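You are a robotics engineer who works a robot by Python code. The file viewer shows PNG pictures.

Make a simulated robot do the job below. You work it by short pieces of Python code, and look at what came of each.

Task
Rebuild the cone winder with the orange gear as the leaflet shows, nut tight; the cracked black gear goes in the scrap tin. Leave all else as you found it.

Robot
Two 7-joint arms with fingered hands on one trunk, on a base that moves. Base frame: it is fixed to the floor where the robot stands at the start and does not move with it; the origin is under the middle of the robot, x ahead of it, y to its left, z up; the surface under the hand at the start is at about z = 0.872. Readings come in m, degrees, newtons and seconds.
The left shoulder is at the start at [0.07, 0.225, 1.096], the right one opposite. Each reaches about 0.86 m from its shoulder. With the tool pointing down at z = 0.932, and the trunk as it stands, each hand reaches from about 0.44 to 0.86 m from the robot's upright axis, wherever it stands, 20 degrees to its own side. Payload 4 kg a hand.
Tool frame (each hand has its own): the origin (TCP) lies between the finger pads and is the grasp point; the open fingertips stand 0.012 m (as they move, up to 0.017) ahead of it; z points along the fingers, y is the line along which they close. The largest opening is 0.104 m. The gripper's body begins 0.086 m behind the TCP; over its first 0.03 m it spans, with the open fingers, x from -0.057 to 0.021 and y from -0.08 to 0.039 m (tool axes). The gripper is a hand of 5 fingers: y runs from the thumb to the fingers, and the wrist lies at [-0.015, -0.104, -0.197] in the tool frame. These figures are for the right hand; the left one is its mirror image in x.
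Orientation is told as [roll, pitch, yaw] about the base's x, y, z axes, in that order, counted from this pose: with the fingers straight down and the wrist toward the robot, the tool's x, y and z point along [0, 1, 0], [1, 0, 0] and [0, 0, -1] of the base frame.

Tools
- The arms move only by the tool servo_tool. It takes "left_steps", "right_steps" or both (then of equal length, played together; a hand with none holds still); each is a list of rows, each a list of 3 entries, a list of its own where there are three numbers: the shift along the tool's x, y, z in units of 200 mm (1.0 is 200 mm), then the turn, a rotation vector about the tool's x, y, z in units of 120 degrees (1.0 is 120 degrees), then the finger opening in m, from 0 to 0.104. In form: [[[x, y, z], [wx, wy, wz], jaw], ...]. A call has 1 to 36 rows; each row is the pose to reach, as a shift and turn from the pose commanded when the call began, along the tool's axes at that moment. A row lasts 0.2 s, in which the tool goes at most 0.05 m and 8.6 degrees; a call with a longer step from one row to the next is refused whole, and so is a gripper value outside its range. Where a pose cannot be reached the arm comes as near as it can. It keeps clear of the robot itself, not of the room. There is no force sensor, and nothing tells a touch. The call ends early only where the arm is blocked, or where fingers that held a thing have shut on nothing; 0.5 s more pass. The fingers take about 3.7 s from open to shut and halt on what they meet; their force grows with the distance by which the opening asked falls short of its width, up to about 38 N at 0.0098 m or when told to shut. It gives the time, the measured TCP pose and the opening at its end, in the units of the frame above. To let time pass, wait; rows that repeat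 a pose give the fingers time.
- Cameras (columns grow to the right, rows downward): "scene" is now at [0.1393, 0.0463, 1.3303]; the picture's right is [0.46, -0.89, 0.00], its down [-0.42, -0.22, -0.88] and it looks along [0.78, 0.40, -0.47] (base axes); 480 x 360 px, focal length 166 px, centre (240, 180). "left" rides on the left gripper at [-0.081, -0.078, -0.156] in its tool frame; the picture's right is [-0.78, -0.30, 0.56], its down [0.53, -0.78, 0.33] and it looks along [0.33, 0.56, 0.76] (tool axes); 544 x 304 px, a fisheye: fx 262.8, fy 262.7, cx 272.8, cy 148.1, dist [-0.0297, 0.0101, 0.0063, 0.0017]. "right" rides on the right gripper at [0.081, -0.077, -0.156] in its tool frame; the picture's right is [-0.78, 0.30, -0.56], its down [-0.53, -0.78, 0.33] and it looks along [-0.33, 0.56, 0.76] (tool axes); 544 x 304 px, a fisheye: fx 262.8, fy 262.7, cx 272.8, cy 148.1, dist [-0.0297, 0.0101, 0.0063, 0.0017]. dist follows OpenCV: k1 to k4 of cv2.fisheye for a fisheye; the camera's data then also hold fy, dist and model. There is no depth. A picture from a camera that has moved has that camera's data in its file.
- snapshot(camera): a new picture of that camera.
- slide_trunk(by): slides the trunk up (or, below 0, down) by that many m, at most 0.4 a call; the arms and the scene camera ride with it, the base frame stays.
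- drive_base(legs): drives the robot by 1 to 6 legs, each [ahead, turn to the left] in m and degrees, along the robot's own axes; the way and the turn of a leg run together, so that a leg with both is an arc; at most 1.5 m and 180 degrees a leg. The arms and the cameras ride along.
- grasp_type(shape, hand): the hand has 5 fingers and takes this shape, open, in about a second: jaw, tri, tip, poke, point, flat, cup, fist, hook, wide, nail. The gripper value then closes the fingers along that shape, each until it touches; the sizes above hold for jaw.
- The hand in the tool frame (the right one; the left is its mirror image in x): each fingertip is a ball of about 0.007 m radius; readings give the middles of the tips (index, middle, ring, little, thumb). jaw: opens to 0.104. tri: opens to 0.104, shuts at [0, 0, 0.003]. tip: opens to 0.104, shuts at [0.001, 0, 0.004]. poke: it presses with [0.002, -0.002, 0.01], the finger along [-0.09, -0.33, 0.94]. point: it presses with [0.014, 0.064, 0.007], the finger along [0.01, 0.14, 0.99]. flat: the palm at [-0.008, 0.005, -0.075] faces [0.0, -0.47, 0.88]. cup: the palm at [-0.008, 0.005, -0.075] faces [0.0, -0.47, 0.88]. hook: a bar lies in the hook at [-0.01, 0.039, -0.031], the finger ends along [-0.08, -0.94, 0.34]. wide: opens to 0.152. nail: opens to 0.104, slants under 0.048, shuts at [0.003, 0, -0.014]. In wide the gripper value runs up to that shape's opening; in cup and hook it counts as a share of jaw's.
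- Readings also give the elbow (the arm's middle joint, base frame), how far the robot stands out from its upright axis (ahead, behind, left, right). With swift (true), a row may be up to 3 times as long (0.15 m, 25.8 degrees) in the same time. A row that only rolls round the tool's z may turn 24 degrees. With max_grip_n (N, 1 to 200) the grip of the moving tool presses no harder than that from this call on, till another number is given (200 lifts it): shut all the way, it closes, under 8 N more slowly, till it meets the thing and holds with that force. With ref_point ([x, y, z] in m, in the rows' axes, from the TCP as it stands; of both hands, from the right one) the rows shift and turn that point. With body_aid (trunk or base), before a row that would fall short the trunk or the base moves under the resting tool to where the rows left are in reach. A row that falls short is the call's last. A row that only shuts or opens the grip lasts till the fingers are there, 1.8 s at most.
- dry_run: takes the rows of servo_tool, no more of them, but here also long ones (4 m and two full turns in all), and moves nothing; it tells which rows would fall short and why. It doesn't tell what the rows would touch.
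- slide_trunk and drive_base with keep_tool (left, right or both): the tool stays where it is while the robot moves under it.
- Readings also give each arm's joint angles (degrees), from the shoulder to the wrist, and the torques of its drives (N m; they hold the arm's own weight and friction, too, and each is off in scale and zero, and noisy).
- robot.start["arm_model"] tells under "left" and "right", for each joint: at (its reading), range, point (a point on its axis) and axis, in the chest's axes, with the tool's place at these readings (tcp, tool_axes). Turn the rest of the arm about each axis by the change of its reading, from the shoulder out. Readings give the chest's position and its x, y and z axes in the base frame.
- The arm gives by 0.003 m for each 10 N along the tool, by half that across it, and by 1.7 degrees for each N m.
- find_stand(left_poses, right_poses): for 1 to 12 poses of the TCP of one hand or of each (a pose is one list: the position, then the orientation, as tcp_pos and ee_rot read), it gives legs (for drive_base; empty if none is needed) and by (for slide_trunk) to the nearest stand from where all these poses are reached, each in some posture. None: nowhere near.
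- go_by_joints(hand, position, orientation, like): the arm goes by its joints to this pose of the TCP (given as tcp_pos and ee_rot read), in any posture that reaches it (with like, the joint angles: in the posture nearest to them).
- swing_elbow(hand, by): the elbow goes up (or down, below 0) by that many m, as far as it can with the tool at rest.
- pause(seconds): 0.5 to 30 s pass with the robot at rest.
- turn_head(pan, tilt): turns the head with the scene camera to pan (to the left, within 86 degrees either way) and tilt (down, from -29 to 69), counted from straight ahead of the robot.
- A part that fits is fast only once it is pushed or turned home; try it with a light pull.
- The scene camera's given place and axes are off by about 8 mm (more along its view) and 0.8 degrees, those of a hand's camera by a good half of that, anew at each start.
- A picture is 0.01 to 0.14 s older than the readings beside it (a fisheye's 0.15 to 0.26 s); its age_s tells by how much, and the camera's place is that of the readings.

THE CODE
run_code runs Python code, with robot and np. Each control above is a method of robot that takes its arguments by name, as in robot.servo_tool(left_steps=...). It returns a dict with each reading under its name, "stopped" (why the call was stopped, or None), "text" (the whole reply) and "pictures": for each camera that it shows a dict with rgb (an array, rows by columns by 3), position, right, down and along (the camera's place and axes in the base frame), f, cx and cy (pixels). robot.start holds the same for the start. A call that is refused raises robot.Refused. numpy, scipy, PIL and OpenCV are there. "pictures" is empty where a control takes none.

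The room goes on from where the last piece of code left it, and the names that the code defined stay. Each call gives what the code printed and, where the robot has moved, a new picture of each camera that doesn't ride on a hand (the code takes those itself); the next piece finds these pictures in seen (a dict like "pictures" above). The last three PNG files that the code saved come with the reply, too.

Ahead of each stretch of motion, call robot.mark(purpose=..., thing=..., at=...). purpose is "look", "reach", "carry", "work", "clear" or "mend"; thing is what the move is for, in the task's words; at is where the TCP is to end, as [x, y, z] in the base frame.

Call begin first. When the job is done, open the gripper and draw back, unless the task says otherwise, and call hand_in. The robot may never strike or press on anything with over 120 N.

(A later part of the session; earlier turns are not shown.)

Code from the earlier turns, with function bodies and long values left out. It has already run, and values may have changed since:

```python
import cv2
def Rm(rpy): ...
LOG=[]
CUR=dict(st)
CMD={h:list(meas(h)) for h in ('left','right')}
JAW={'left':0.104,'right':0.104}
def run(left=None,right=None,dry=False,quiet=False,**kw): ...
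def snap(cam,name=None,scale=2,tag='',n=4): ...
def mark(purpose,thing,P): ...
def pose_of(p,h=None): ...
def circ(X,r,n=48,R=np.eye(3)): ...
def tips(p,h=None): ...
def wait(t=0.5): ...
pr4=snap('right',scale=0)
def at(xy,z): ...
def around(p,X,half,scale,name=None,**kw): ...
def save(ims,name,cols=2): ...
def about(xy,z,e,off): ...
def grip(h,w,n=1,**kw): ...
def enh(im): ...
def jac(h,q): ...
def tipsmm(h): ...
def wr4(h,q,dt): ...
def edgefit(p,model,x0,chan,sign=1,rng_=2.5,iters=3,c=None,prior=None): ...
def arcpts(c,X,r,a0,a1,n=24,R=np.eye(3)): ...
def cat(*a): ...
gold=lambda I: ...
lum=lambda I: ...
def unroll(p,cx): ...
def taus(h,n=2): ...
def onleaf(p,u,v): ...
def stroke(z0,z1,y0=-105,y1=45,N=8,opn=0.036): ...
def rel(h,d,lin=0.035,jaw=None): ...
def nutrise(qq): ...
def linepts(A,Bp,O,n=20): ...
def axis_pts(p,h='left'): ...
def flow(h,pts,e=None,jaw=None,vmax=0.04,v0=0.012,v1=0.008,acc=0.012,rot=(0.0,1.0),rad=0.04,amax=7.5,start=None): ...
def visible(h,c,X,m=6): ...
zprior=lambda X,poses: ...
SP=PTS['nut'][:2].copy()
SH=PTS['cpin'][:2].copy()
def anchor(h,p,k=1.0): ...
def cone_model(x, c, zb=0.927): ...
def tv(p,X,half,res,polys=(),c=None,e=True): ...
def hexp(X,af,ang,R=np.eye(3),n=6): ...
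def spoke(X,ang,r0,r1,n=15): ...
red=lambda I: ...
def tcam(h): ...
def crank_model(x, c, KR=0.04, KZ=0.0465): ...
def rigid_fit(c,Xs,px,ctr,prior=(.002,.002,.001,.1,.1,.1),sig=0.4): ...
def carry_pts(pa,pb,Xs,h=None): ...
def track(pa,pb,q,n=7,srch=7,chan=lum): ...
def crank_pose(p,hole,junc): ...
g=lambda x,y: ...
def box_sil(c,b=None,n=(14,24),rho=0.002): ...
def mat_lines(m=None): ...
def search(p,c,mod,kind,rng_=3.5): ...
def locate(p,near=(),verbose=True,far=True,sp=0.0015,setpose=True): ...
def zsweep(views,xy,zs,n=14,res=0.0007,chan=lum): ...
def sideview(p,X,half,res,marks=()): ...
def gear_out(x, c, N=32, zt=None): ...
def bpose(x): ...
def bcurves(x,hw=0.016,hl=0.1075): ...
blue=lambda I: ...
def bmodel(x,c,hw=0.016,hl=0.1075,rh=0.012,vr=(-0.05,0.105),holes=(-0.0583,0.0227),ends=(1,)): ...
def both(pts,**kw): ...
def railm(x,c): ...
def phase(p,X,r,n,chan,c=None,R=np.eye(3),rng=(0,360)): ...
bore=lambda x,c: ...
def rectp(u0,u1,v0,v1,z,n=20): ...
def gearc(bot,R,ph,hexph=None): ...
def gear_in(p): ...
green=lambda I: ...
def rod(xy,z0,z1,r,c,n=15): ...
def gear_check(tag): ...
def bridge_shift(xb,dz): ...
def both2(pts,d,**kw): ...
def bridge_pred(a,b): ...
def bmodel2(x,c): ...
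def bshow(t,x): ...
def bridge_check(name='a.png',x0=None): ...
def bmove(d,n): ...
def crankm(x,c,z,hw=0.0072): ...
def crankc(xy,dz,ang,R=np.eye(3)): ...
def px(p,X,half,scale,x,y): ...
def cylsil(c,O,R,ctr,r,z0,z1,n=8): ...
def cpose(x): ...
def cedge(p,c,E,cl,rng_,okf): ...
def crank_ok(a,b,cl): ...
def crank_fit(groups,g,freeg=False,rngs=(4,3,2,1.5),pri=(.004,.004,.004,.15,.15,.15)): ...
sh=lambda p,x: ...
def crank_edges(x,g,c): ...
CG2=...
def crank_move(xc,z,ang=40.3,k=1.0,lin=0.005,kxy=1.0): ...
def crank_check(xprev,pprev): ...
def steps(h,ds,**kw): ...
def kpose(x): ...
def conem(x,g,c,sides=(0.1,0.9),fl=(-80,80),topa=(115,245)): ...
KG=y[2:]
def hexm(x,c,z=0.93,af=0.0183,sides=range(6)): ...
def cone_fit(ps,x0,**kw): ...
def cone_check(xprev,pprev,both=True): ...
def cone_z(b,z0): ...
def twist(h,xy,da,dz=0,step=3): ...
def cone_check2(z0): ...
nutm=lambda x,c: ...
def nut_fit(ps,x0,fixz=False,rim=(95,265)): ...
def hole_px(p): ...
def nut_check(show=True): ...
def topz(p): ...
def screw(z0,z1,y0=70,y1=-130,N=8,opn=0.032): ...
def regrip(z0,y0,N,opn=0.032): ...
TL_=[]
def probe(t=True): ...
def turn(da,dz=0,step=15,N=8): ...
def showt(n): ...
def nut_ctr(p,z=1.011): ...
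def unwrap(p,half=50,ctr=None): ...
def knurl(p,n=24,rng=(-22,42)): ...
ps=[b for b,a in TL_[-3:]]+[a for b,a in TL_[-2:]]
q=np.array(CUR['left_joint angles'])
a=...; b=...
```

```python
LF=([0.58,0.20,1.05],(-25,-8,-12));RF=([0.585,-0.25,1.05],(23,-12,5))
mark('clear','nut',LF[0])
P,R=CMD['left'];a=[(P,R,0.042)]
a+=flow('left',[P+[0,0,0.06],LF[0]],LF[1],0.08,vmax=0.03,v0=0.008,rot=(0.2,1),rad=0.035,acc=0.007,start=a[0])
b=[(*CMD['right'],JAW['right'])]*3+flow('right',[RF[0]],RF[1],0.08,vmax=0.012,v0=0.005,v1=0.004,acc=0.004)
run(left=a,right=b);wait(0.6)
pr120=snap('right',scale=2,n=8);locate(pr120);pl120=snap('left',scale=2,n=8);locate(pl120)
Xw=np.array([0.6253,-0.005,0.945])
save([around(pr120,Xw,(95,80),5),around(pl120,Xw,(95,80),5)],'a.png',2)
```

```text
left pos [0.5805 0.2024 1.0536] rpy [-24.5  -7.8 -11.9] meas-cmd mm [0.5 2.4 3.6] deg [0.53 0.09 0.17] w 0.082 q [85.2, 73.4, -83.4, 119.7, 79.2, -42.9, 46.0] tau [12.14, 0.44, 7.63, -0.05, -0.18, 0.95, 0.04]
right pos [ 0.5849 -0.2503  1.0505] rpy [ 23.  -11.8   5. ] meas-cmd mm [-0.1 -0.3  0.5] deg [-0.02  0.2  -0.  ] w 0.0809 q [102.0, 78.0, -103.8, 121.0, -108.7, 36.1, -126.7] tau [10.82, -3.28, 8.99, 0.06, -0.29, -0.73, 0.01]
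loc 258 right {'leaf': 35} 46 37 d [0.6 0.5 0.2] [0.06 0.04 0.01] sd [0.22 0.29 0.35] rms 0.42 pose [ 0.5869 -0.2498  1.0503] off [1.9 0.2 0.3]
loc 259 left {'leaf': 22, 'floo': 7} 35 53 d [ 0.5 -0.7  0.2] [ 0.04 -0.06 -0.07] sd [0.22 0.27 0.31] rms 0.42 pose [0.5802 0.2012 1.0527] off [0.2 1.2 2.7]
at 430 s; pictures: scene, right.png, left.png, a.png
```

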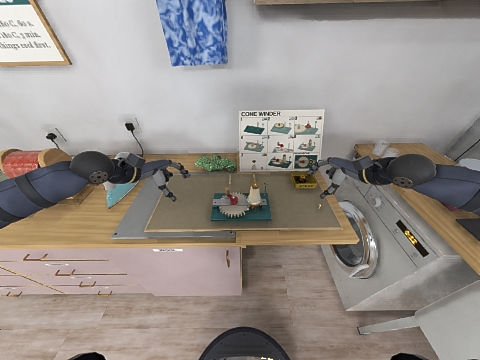

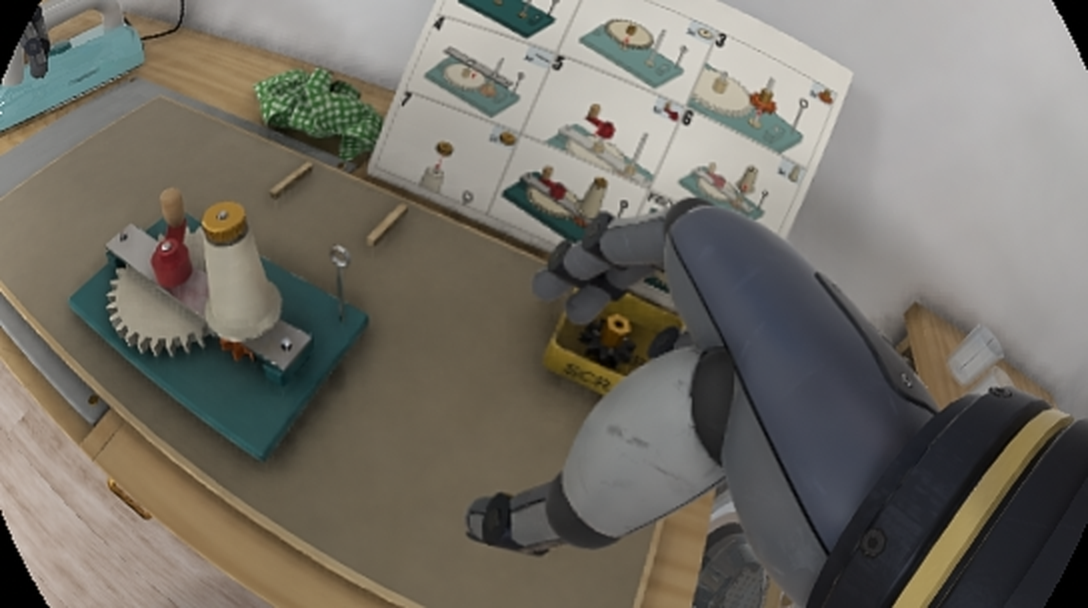

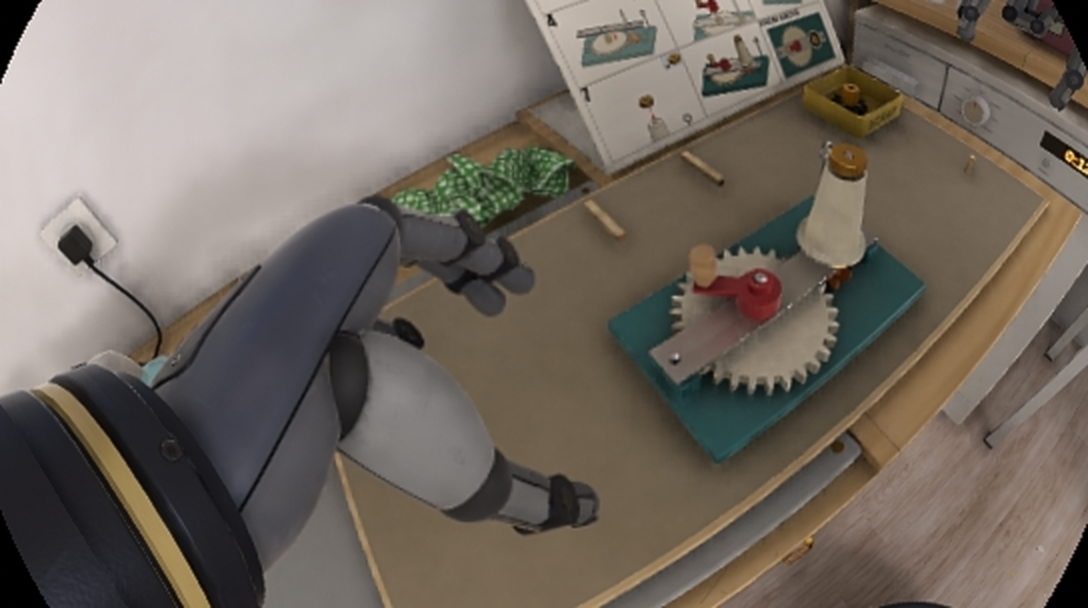

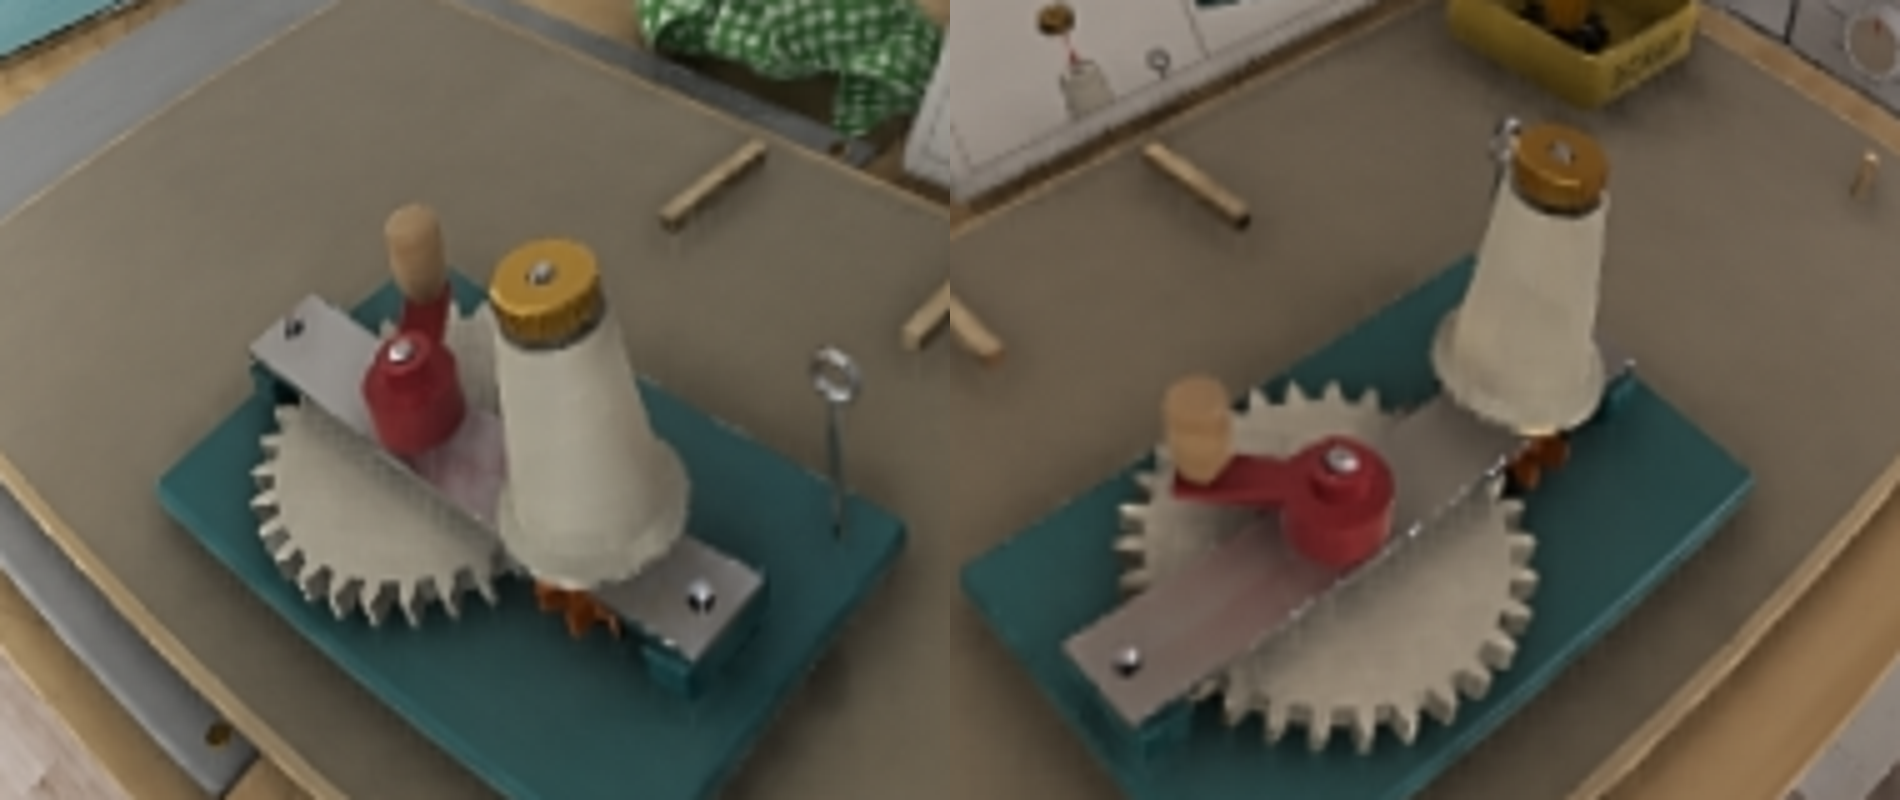

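```python
early=[p for p in LOG[:13] if p['cam']!='scene'];print([(p['id'],p['cam'],np.round(pose_of(p)[0],3).tolist()) for p in early])
if not pr4.get('pose'): locate(pr4)
def heights(ps,arm):
    z,e=edgefit(ps,lambda x,c:arcpts(c,at(SP,x[0]),.0131,120,240,24),[1.011],gold,sign=1,rng_=3);print('nut top',z,round(e,2))
    z,e=edgefit(ps,lambda x,c:arcpts(c,at(SP,x[0]+KG[4]),KG[3],-30,70,24),[0.918],lum,sign=1,rng_=3);print('cone bottom',z,round(e,2))
    def bm(x,c):
        return cat(linepts([.6253-.013,-.0988,x[0]],[.6253+.013,-.0988,x[0]],[0,-1,0],10),linepts([.6414,-.097,x[0]],[.6414,-.08,x[0]],[1,0,0],10),linepts([.6253-.013,.1162,x[1]],[.6253+.013,.1162,x[1]],[0,1,0],10))
    print('bridge ends',edgefit(ps,bm,[.9178,.9178],blue,sign=0,rng_=2.5))
heights([pr4],0);heights([pr120],0)
crank_fit([([pr120,pl120],[*SH,0.92,0,0,np.radians(48)],None)],CG2,rngs=(4,3,2,1.5))
save([around(pr4,Xw,(90,70),5),around(pr120,Xw,(90,70),5)],'a.png',2)
s0=[p for p in LOG if p['cam']=='scene'];print([p['id'] for p in s0]);sf=snap('scene',scale=0)
save([cv2.resize(p['rgb'],(840,630),interpolation=cv2.INTER_CUBIC) for p in ([p for p in s0 if p['id']<13][-1],sf)],'b.png',2)
```

```text
[(1, 'left', [0.513, 0.228, 1.041]), (2, 'right', [0.504, -0.194, 1.101]), (3, 'left', [0.515, 0.224, 1.042]), (4, 'right', [0.503, -0.198, 1.101]), (7, 'right', [0.569, -0.279, 1.088]), (8, 'left', [0.58, 0.073, 1.06]), (9, 'left', [0.617, -0.039, 1.072]), (10, 'right', [0.569, -0.28, 1.088]), (11, 'left', [0.617, -0.039, 1.072]), (12, 'left', [0.617, -0.039, 1.072])]
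nut top [1.0117] 0.4
cone bottom [0.9163] 0.29
bridge ends (array([0.9173, 0.917 ]), 0.4484509391107463)
nut top [1.0114] 0.35
cone bottom [0.9162] 0.46
bridge ends (array([0.9166, 0.9167]), 0.5851084892319245)
bottom [0.6252 0.0305 0.9195] tilt [-1.3 -0.5] arm 41.5 sd [0.48 0.53 0.39] [79, 101]
rms 0.8461490571734468
[0, 5, 6, 116]
at 430 s; pictures: a.png, b.png
```

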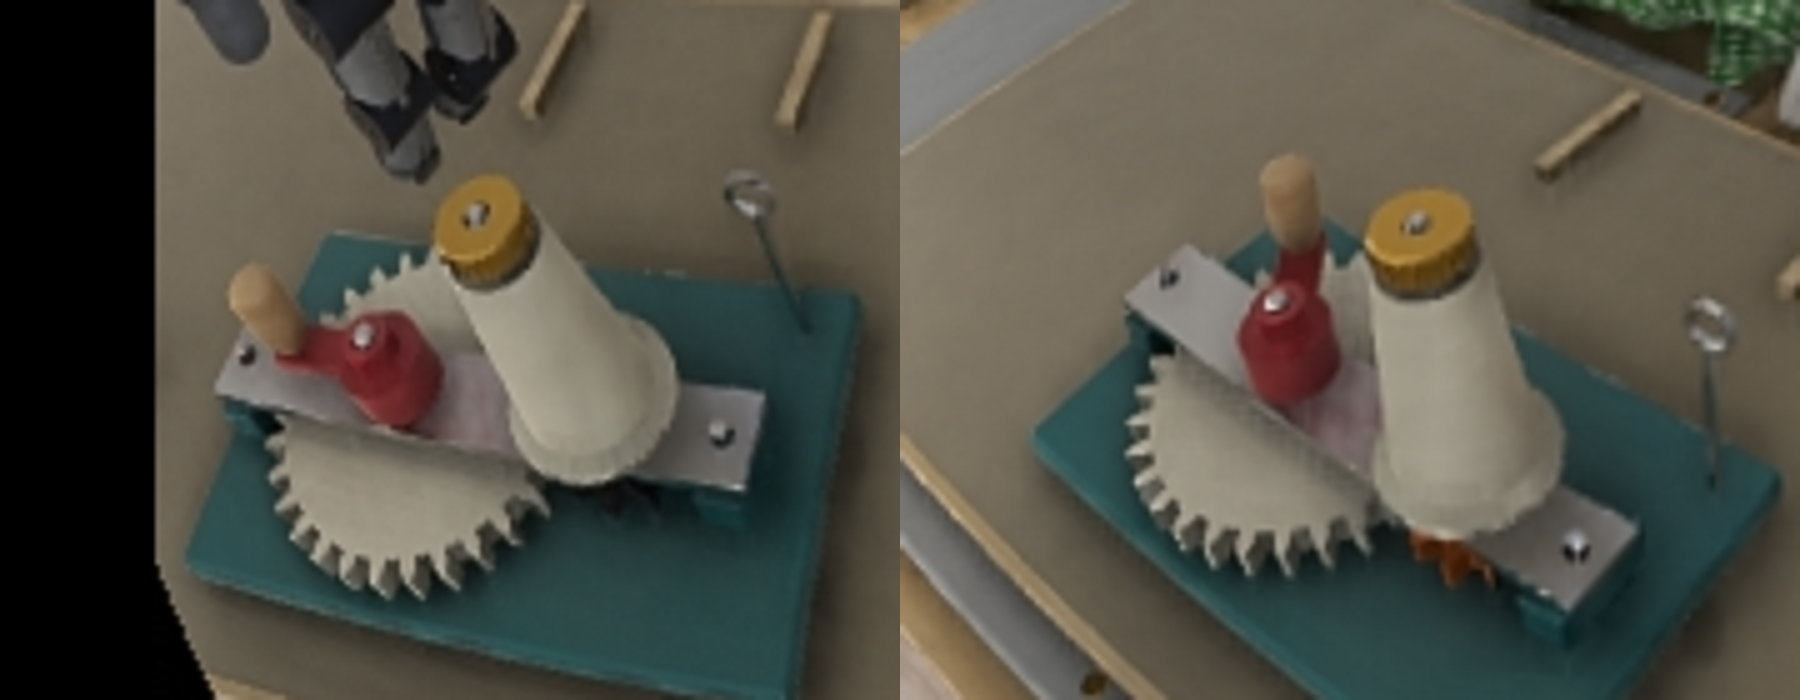

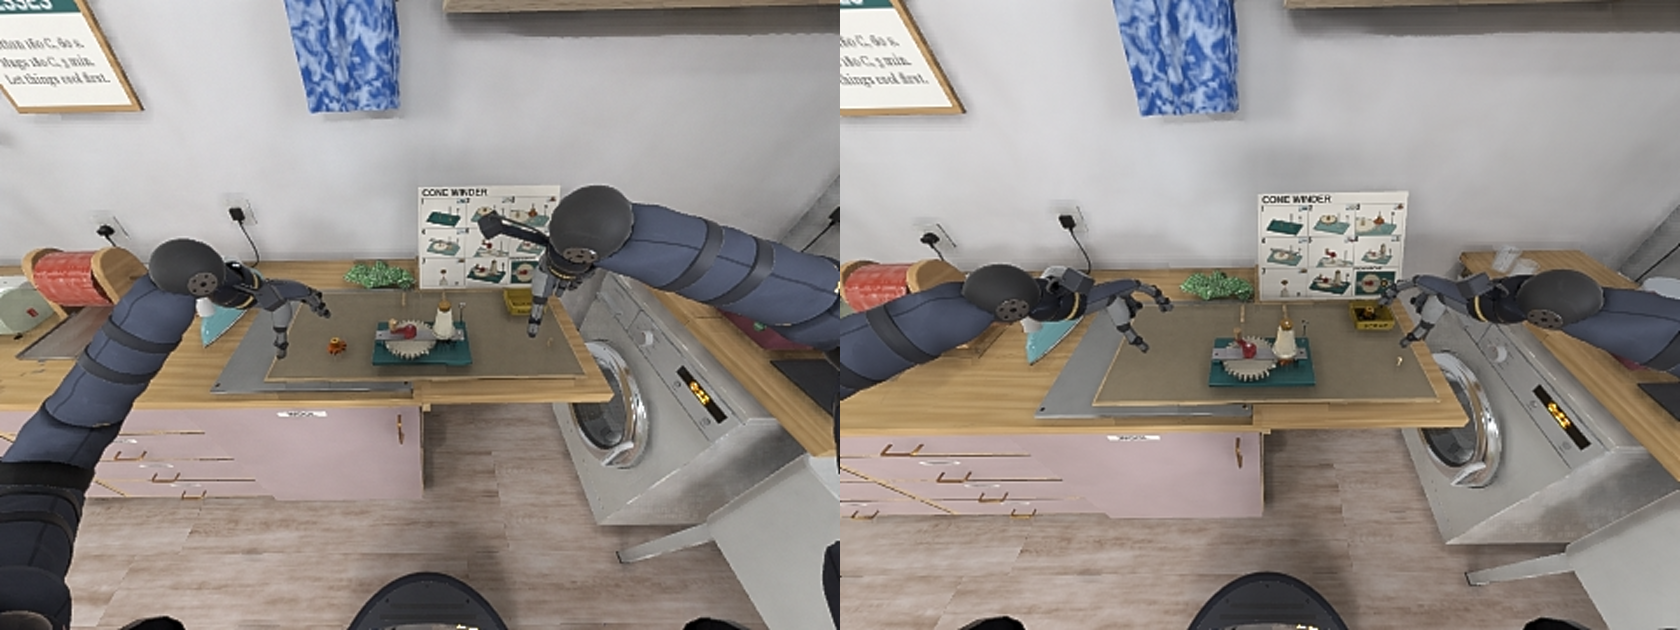

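```python
for i in (7,8):
    if not LOG[i].get('pose'): locate(LOG[i],verbose=False)
(x0c,),_=crank_fit([([pr4,LOG[8]],[*SH,0.92,0,0,np.radians(90)],None)],CG2,rngs=(4,3,2,1.5))
(x1c,),_=crank_fit([([pr120,pl120],[*SH,0.92,0,0,np.radians(42)],None)],CG2,rngs=(4,3,2,1.5))
A1=np.degrees(x1c[5]);knob=lambda a:SH+0.040*np.array([np.cos(np.radians(a)),np.sin(np.radians(a))])
KOFF=np.array([0,0.0005,0.0035]);EK=lambda a:(0,0,a-82)
GKn=about(knob(A1),0.955,EK(A1),KOFF)
mark('mend','crank',about(knob(90),0.955,EK(90),KOFF))
anchor('left',pl120,0.5)
a=flow('left',[GKn+[0,0.004,0.07],GKn+[0,0,0.002]],EK(A1),0.036,vmax=0.028,v1=0.005,rot=(0,0.8),acc=0.006);print(len(a))
run(left=a);wait(0.5)
pl121=snap('left',scale=0);locate(pl121);t=tips(pl121);print((t[0]+t[1])/4+t[4]/2,knob(A1))
around(pl121,at(knob(A1),0.955),(90,70),5,'a.png',curves=[circ(at(knob(A1),0.963),.0088,20)]);
```

```text
bottom [0.6262 0.0309 0.9186] tilt [-0.3 -1.5] arm 89.4 sd [0.3  0.55 0.38] [81, 95]
rms 0.8998436163602198
bottom [0.6254 0.0305 0.9194] tilt [-1.5 -1. ] arm 41.5 sd [0.48 0.53 0.39] [79, 100]
rms 0.8560391539561039
11
left pos [0.6532 0.0586 0.9566] rpy [  0.2   0.5 -40.5] meas-cmd mm [-1.8  0.4 -3.9] deg [0.48 0.25 0.02] w 0.0349 q [86.0, 35.0, -93.0, 94.9, 70.9, -51.3, 26.0] tau [19.1, 0.82, 8.05, 0.52, -0.23, 0.78, 0.03]
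loc 261 left {'leaf': 16} 38 24 d [ 0.8 -0.3  0.7] [-0.    0.01 -0.05] sd [0.12 0.16 0.24] rms 0.47 pose [0.654  0.0584 0.9577] off [-1.   0.2 -2.8]
[0.6538 0.0589 0.9543] [0.6554 0.0579]
at 433 s; pictures: scene, a.png
```

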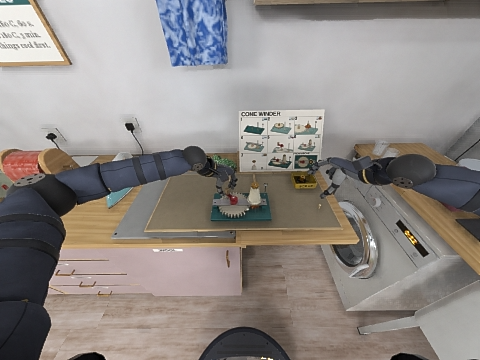

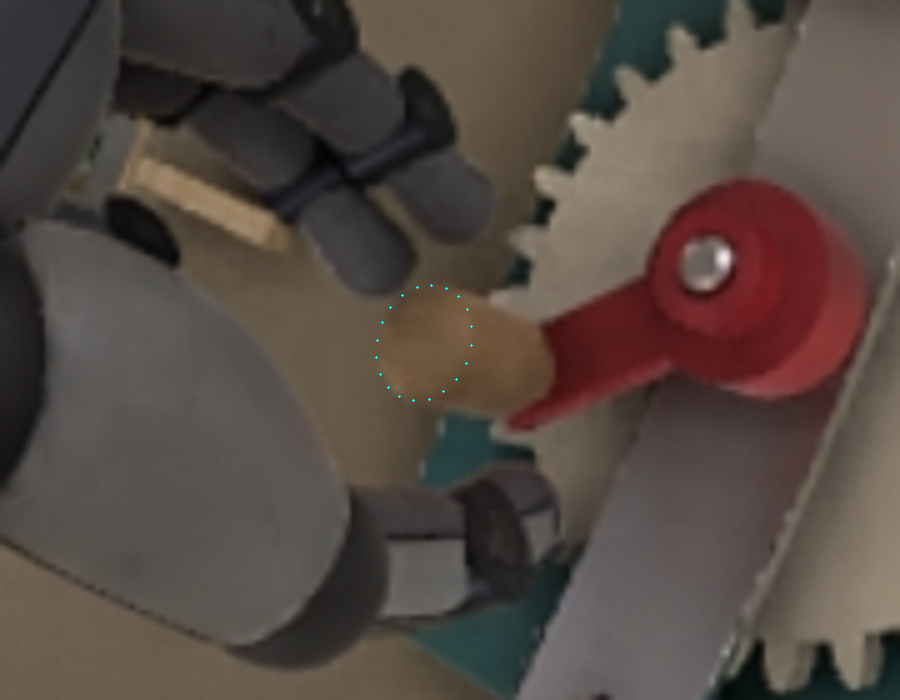

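```python
anchor('left',pl121)
grip('left',0.0,max_grip_n=4)
pr121=snap('right',scale=0);locate(pr121,verbose=False)
a=[(about(knob(t),0.9545,EK(t),KOFF),Rm(EK(t)),0.0) for t in A1+(89.5-A1)*np.array([.08,.2,.34,.48,.62,.76,.88,.96,1])]
run(left=a,max_grip_n=4);print(tipsmm('left'))
mark('clear','crank',LF[0])
P,R=CMD['left'];a=[(P,R,0.038)]
a+=flow('left',[P+[0,0,0.065],LF[0]],LF[1],0.08,vmax=0.026,v0=0.008,rot=(0.2,1),rad=0.035,acc=0.007,start=a[0])
run(left=a);wait(0.6)
pr122=snap('right',scale=2,n=8);locate(pr122);pl122=snap('left',scale=2,n=8);locate(pl122)
heights([pr122],0);crank_fit([([pr122,pl122],[*SH,0.9195,0,0,np.radians(89)],None)],CG2,rngs=(4,3,2,1.5))
print('knurl',[knurl(p,rng=(-40,40)) for p in (pr120,pr121,pr122)])
save([around(pr122,Xw,(95,80),5),around(pl122,Xw,(95,80),5)],'a.png',2)
```

```text
left pos [0.6533 0.0587 0.9567] rpy [  0.2   0.5 -40.5] meas-cmd mm [-0.7  0.3 -1. ] deg [0.48 0.25 0.02] w 0.0116 q [86.1, 35.0, -93.0, 94.8, 71.0, -51.3, 26.0] tau [18.9, 0.34, 8.28, 0.33, -0.21, 0.79, -0.02]
left pos [0.6246 0.0716 0.9588] rpy [ 0.4 -0.4  7.7] meas-cmd mm [-0.7  0.2  0.8] deg [ 0.45 -0.34  0.2 ] w 0.0117 q [86.0, 29.5, -94.0, 105.9, 47.6, -83.4, 88.5] tau [18.91, 0.99, 6.83, -0.36, -0.75, -0.38, -0.05]
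[[-9.1, 12.6, 3.7], [9.2, 13.8, 3.8], [-0.5, -12.9, 2.9]]
left pos [0.5795 0.2002 1.052 ] rpy [-24.7  -8.1 -12.1] meas-cmd mm [-0.5  0.2  2. ] deg [ 0.27 -0.16 -0.06] w 0.0823 q [82.3, 73.2, -80.8, 119.9, 78.4, -42.9, 46.1] tau [12.4, 1.2, 7.61, -0.11, -0.19, 0.89, 0.01]
loc 263 right {'leaf': 35} 49 37 d [-0.1  0.3 -0.1] [0.06 0.03 0.02] sd [0.22 0.3  0.35] rms 0.41 pose [ 0.5869 -0.2499  1.0503] off [1.9 0.1 0.3]
loc 264 left {'leaf': 22, 'floo': 8} 37 53 d [-0.4 -1.1 -0.1] [-0.02 -0.02 -0.02] sd [0.22 0.24 0.3 ] rms 0.36 pose [0.5798 0.1993 1.0518] off [-0.2 -0.7  1.8]
nut top [1.0114] 0.51
cone bottom [0.9162] 0.33
bridge ends (array([0.9165, 0.9164]), 0.5254817350235289)
bottom [0.625  0.0311 0.9195] tilt [ 1.1 -0.1] arm 87.1 sd [0.27 0.47 0.31] [88, 107]
rms 0.8347317069727113
knurl [(4.8, 0.85), (3.2, 0.88), (6.0, 0.9)]
at 442 s; pictures: scene, right.png, left.png, a.png
```

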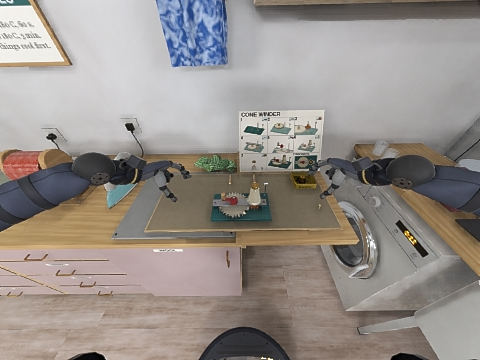

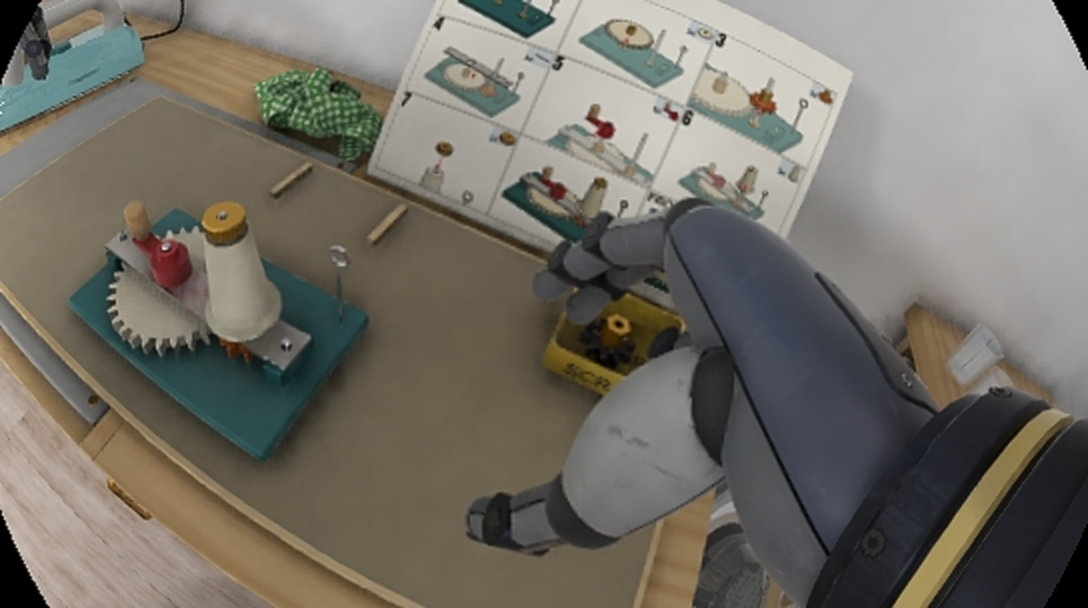

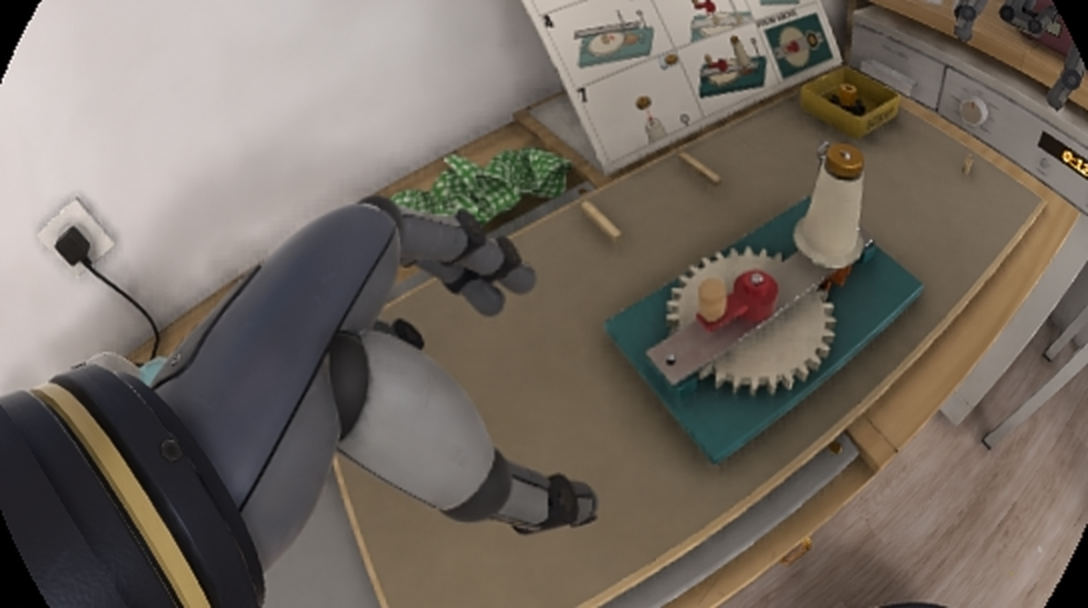

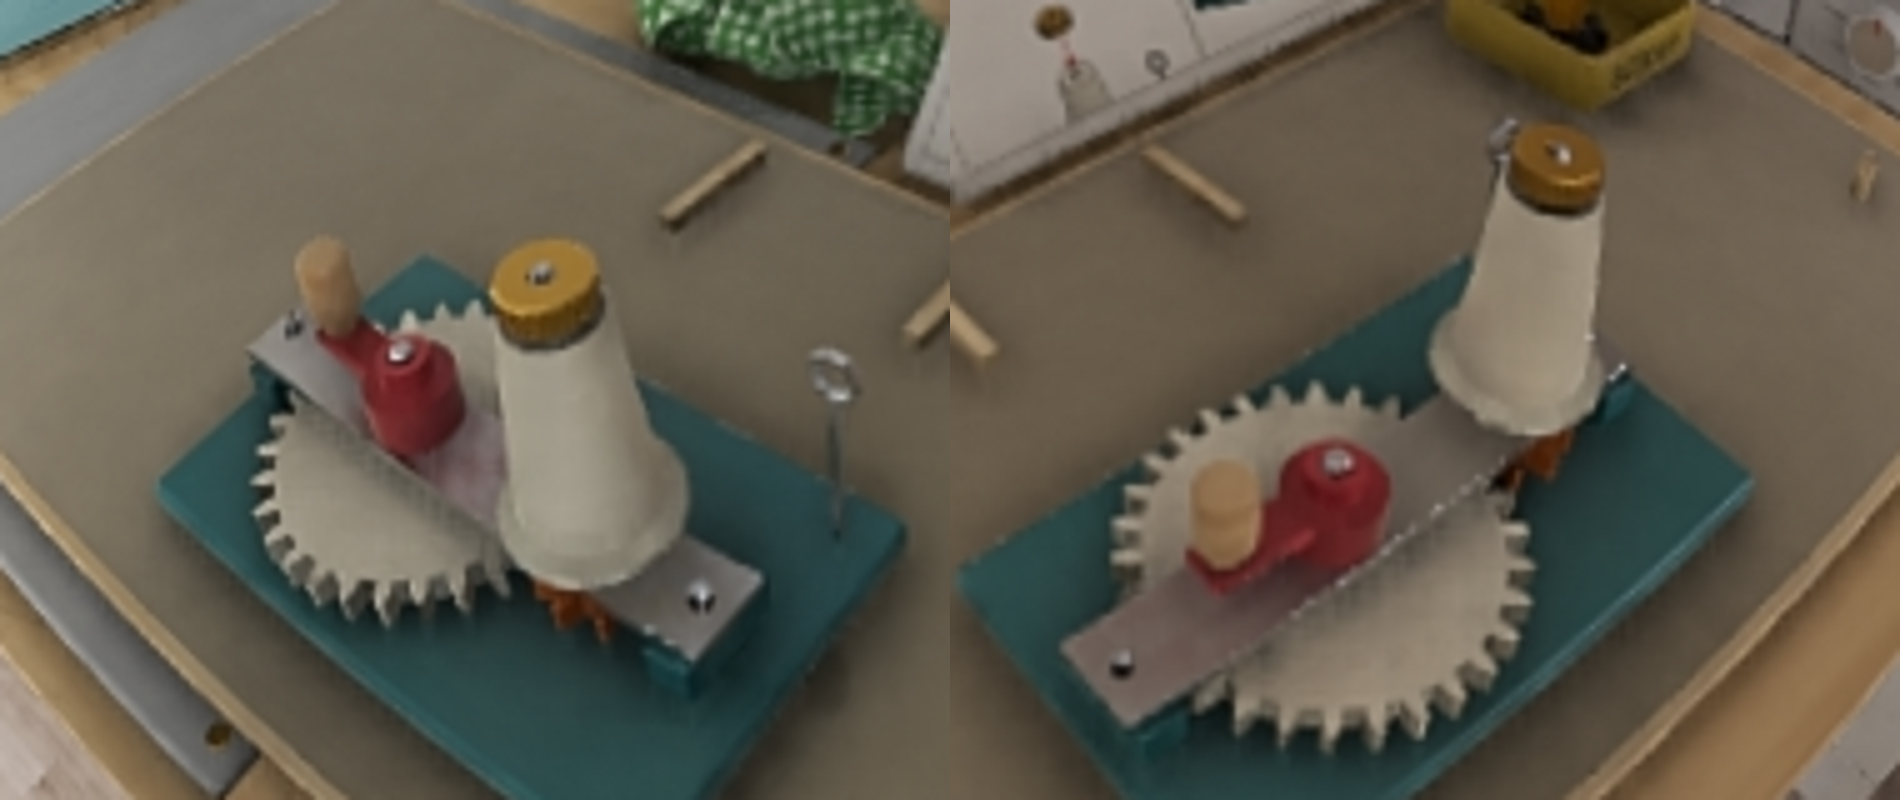

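Request:
hand_in()

```text
Handed in.
```

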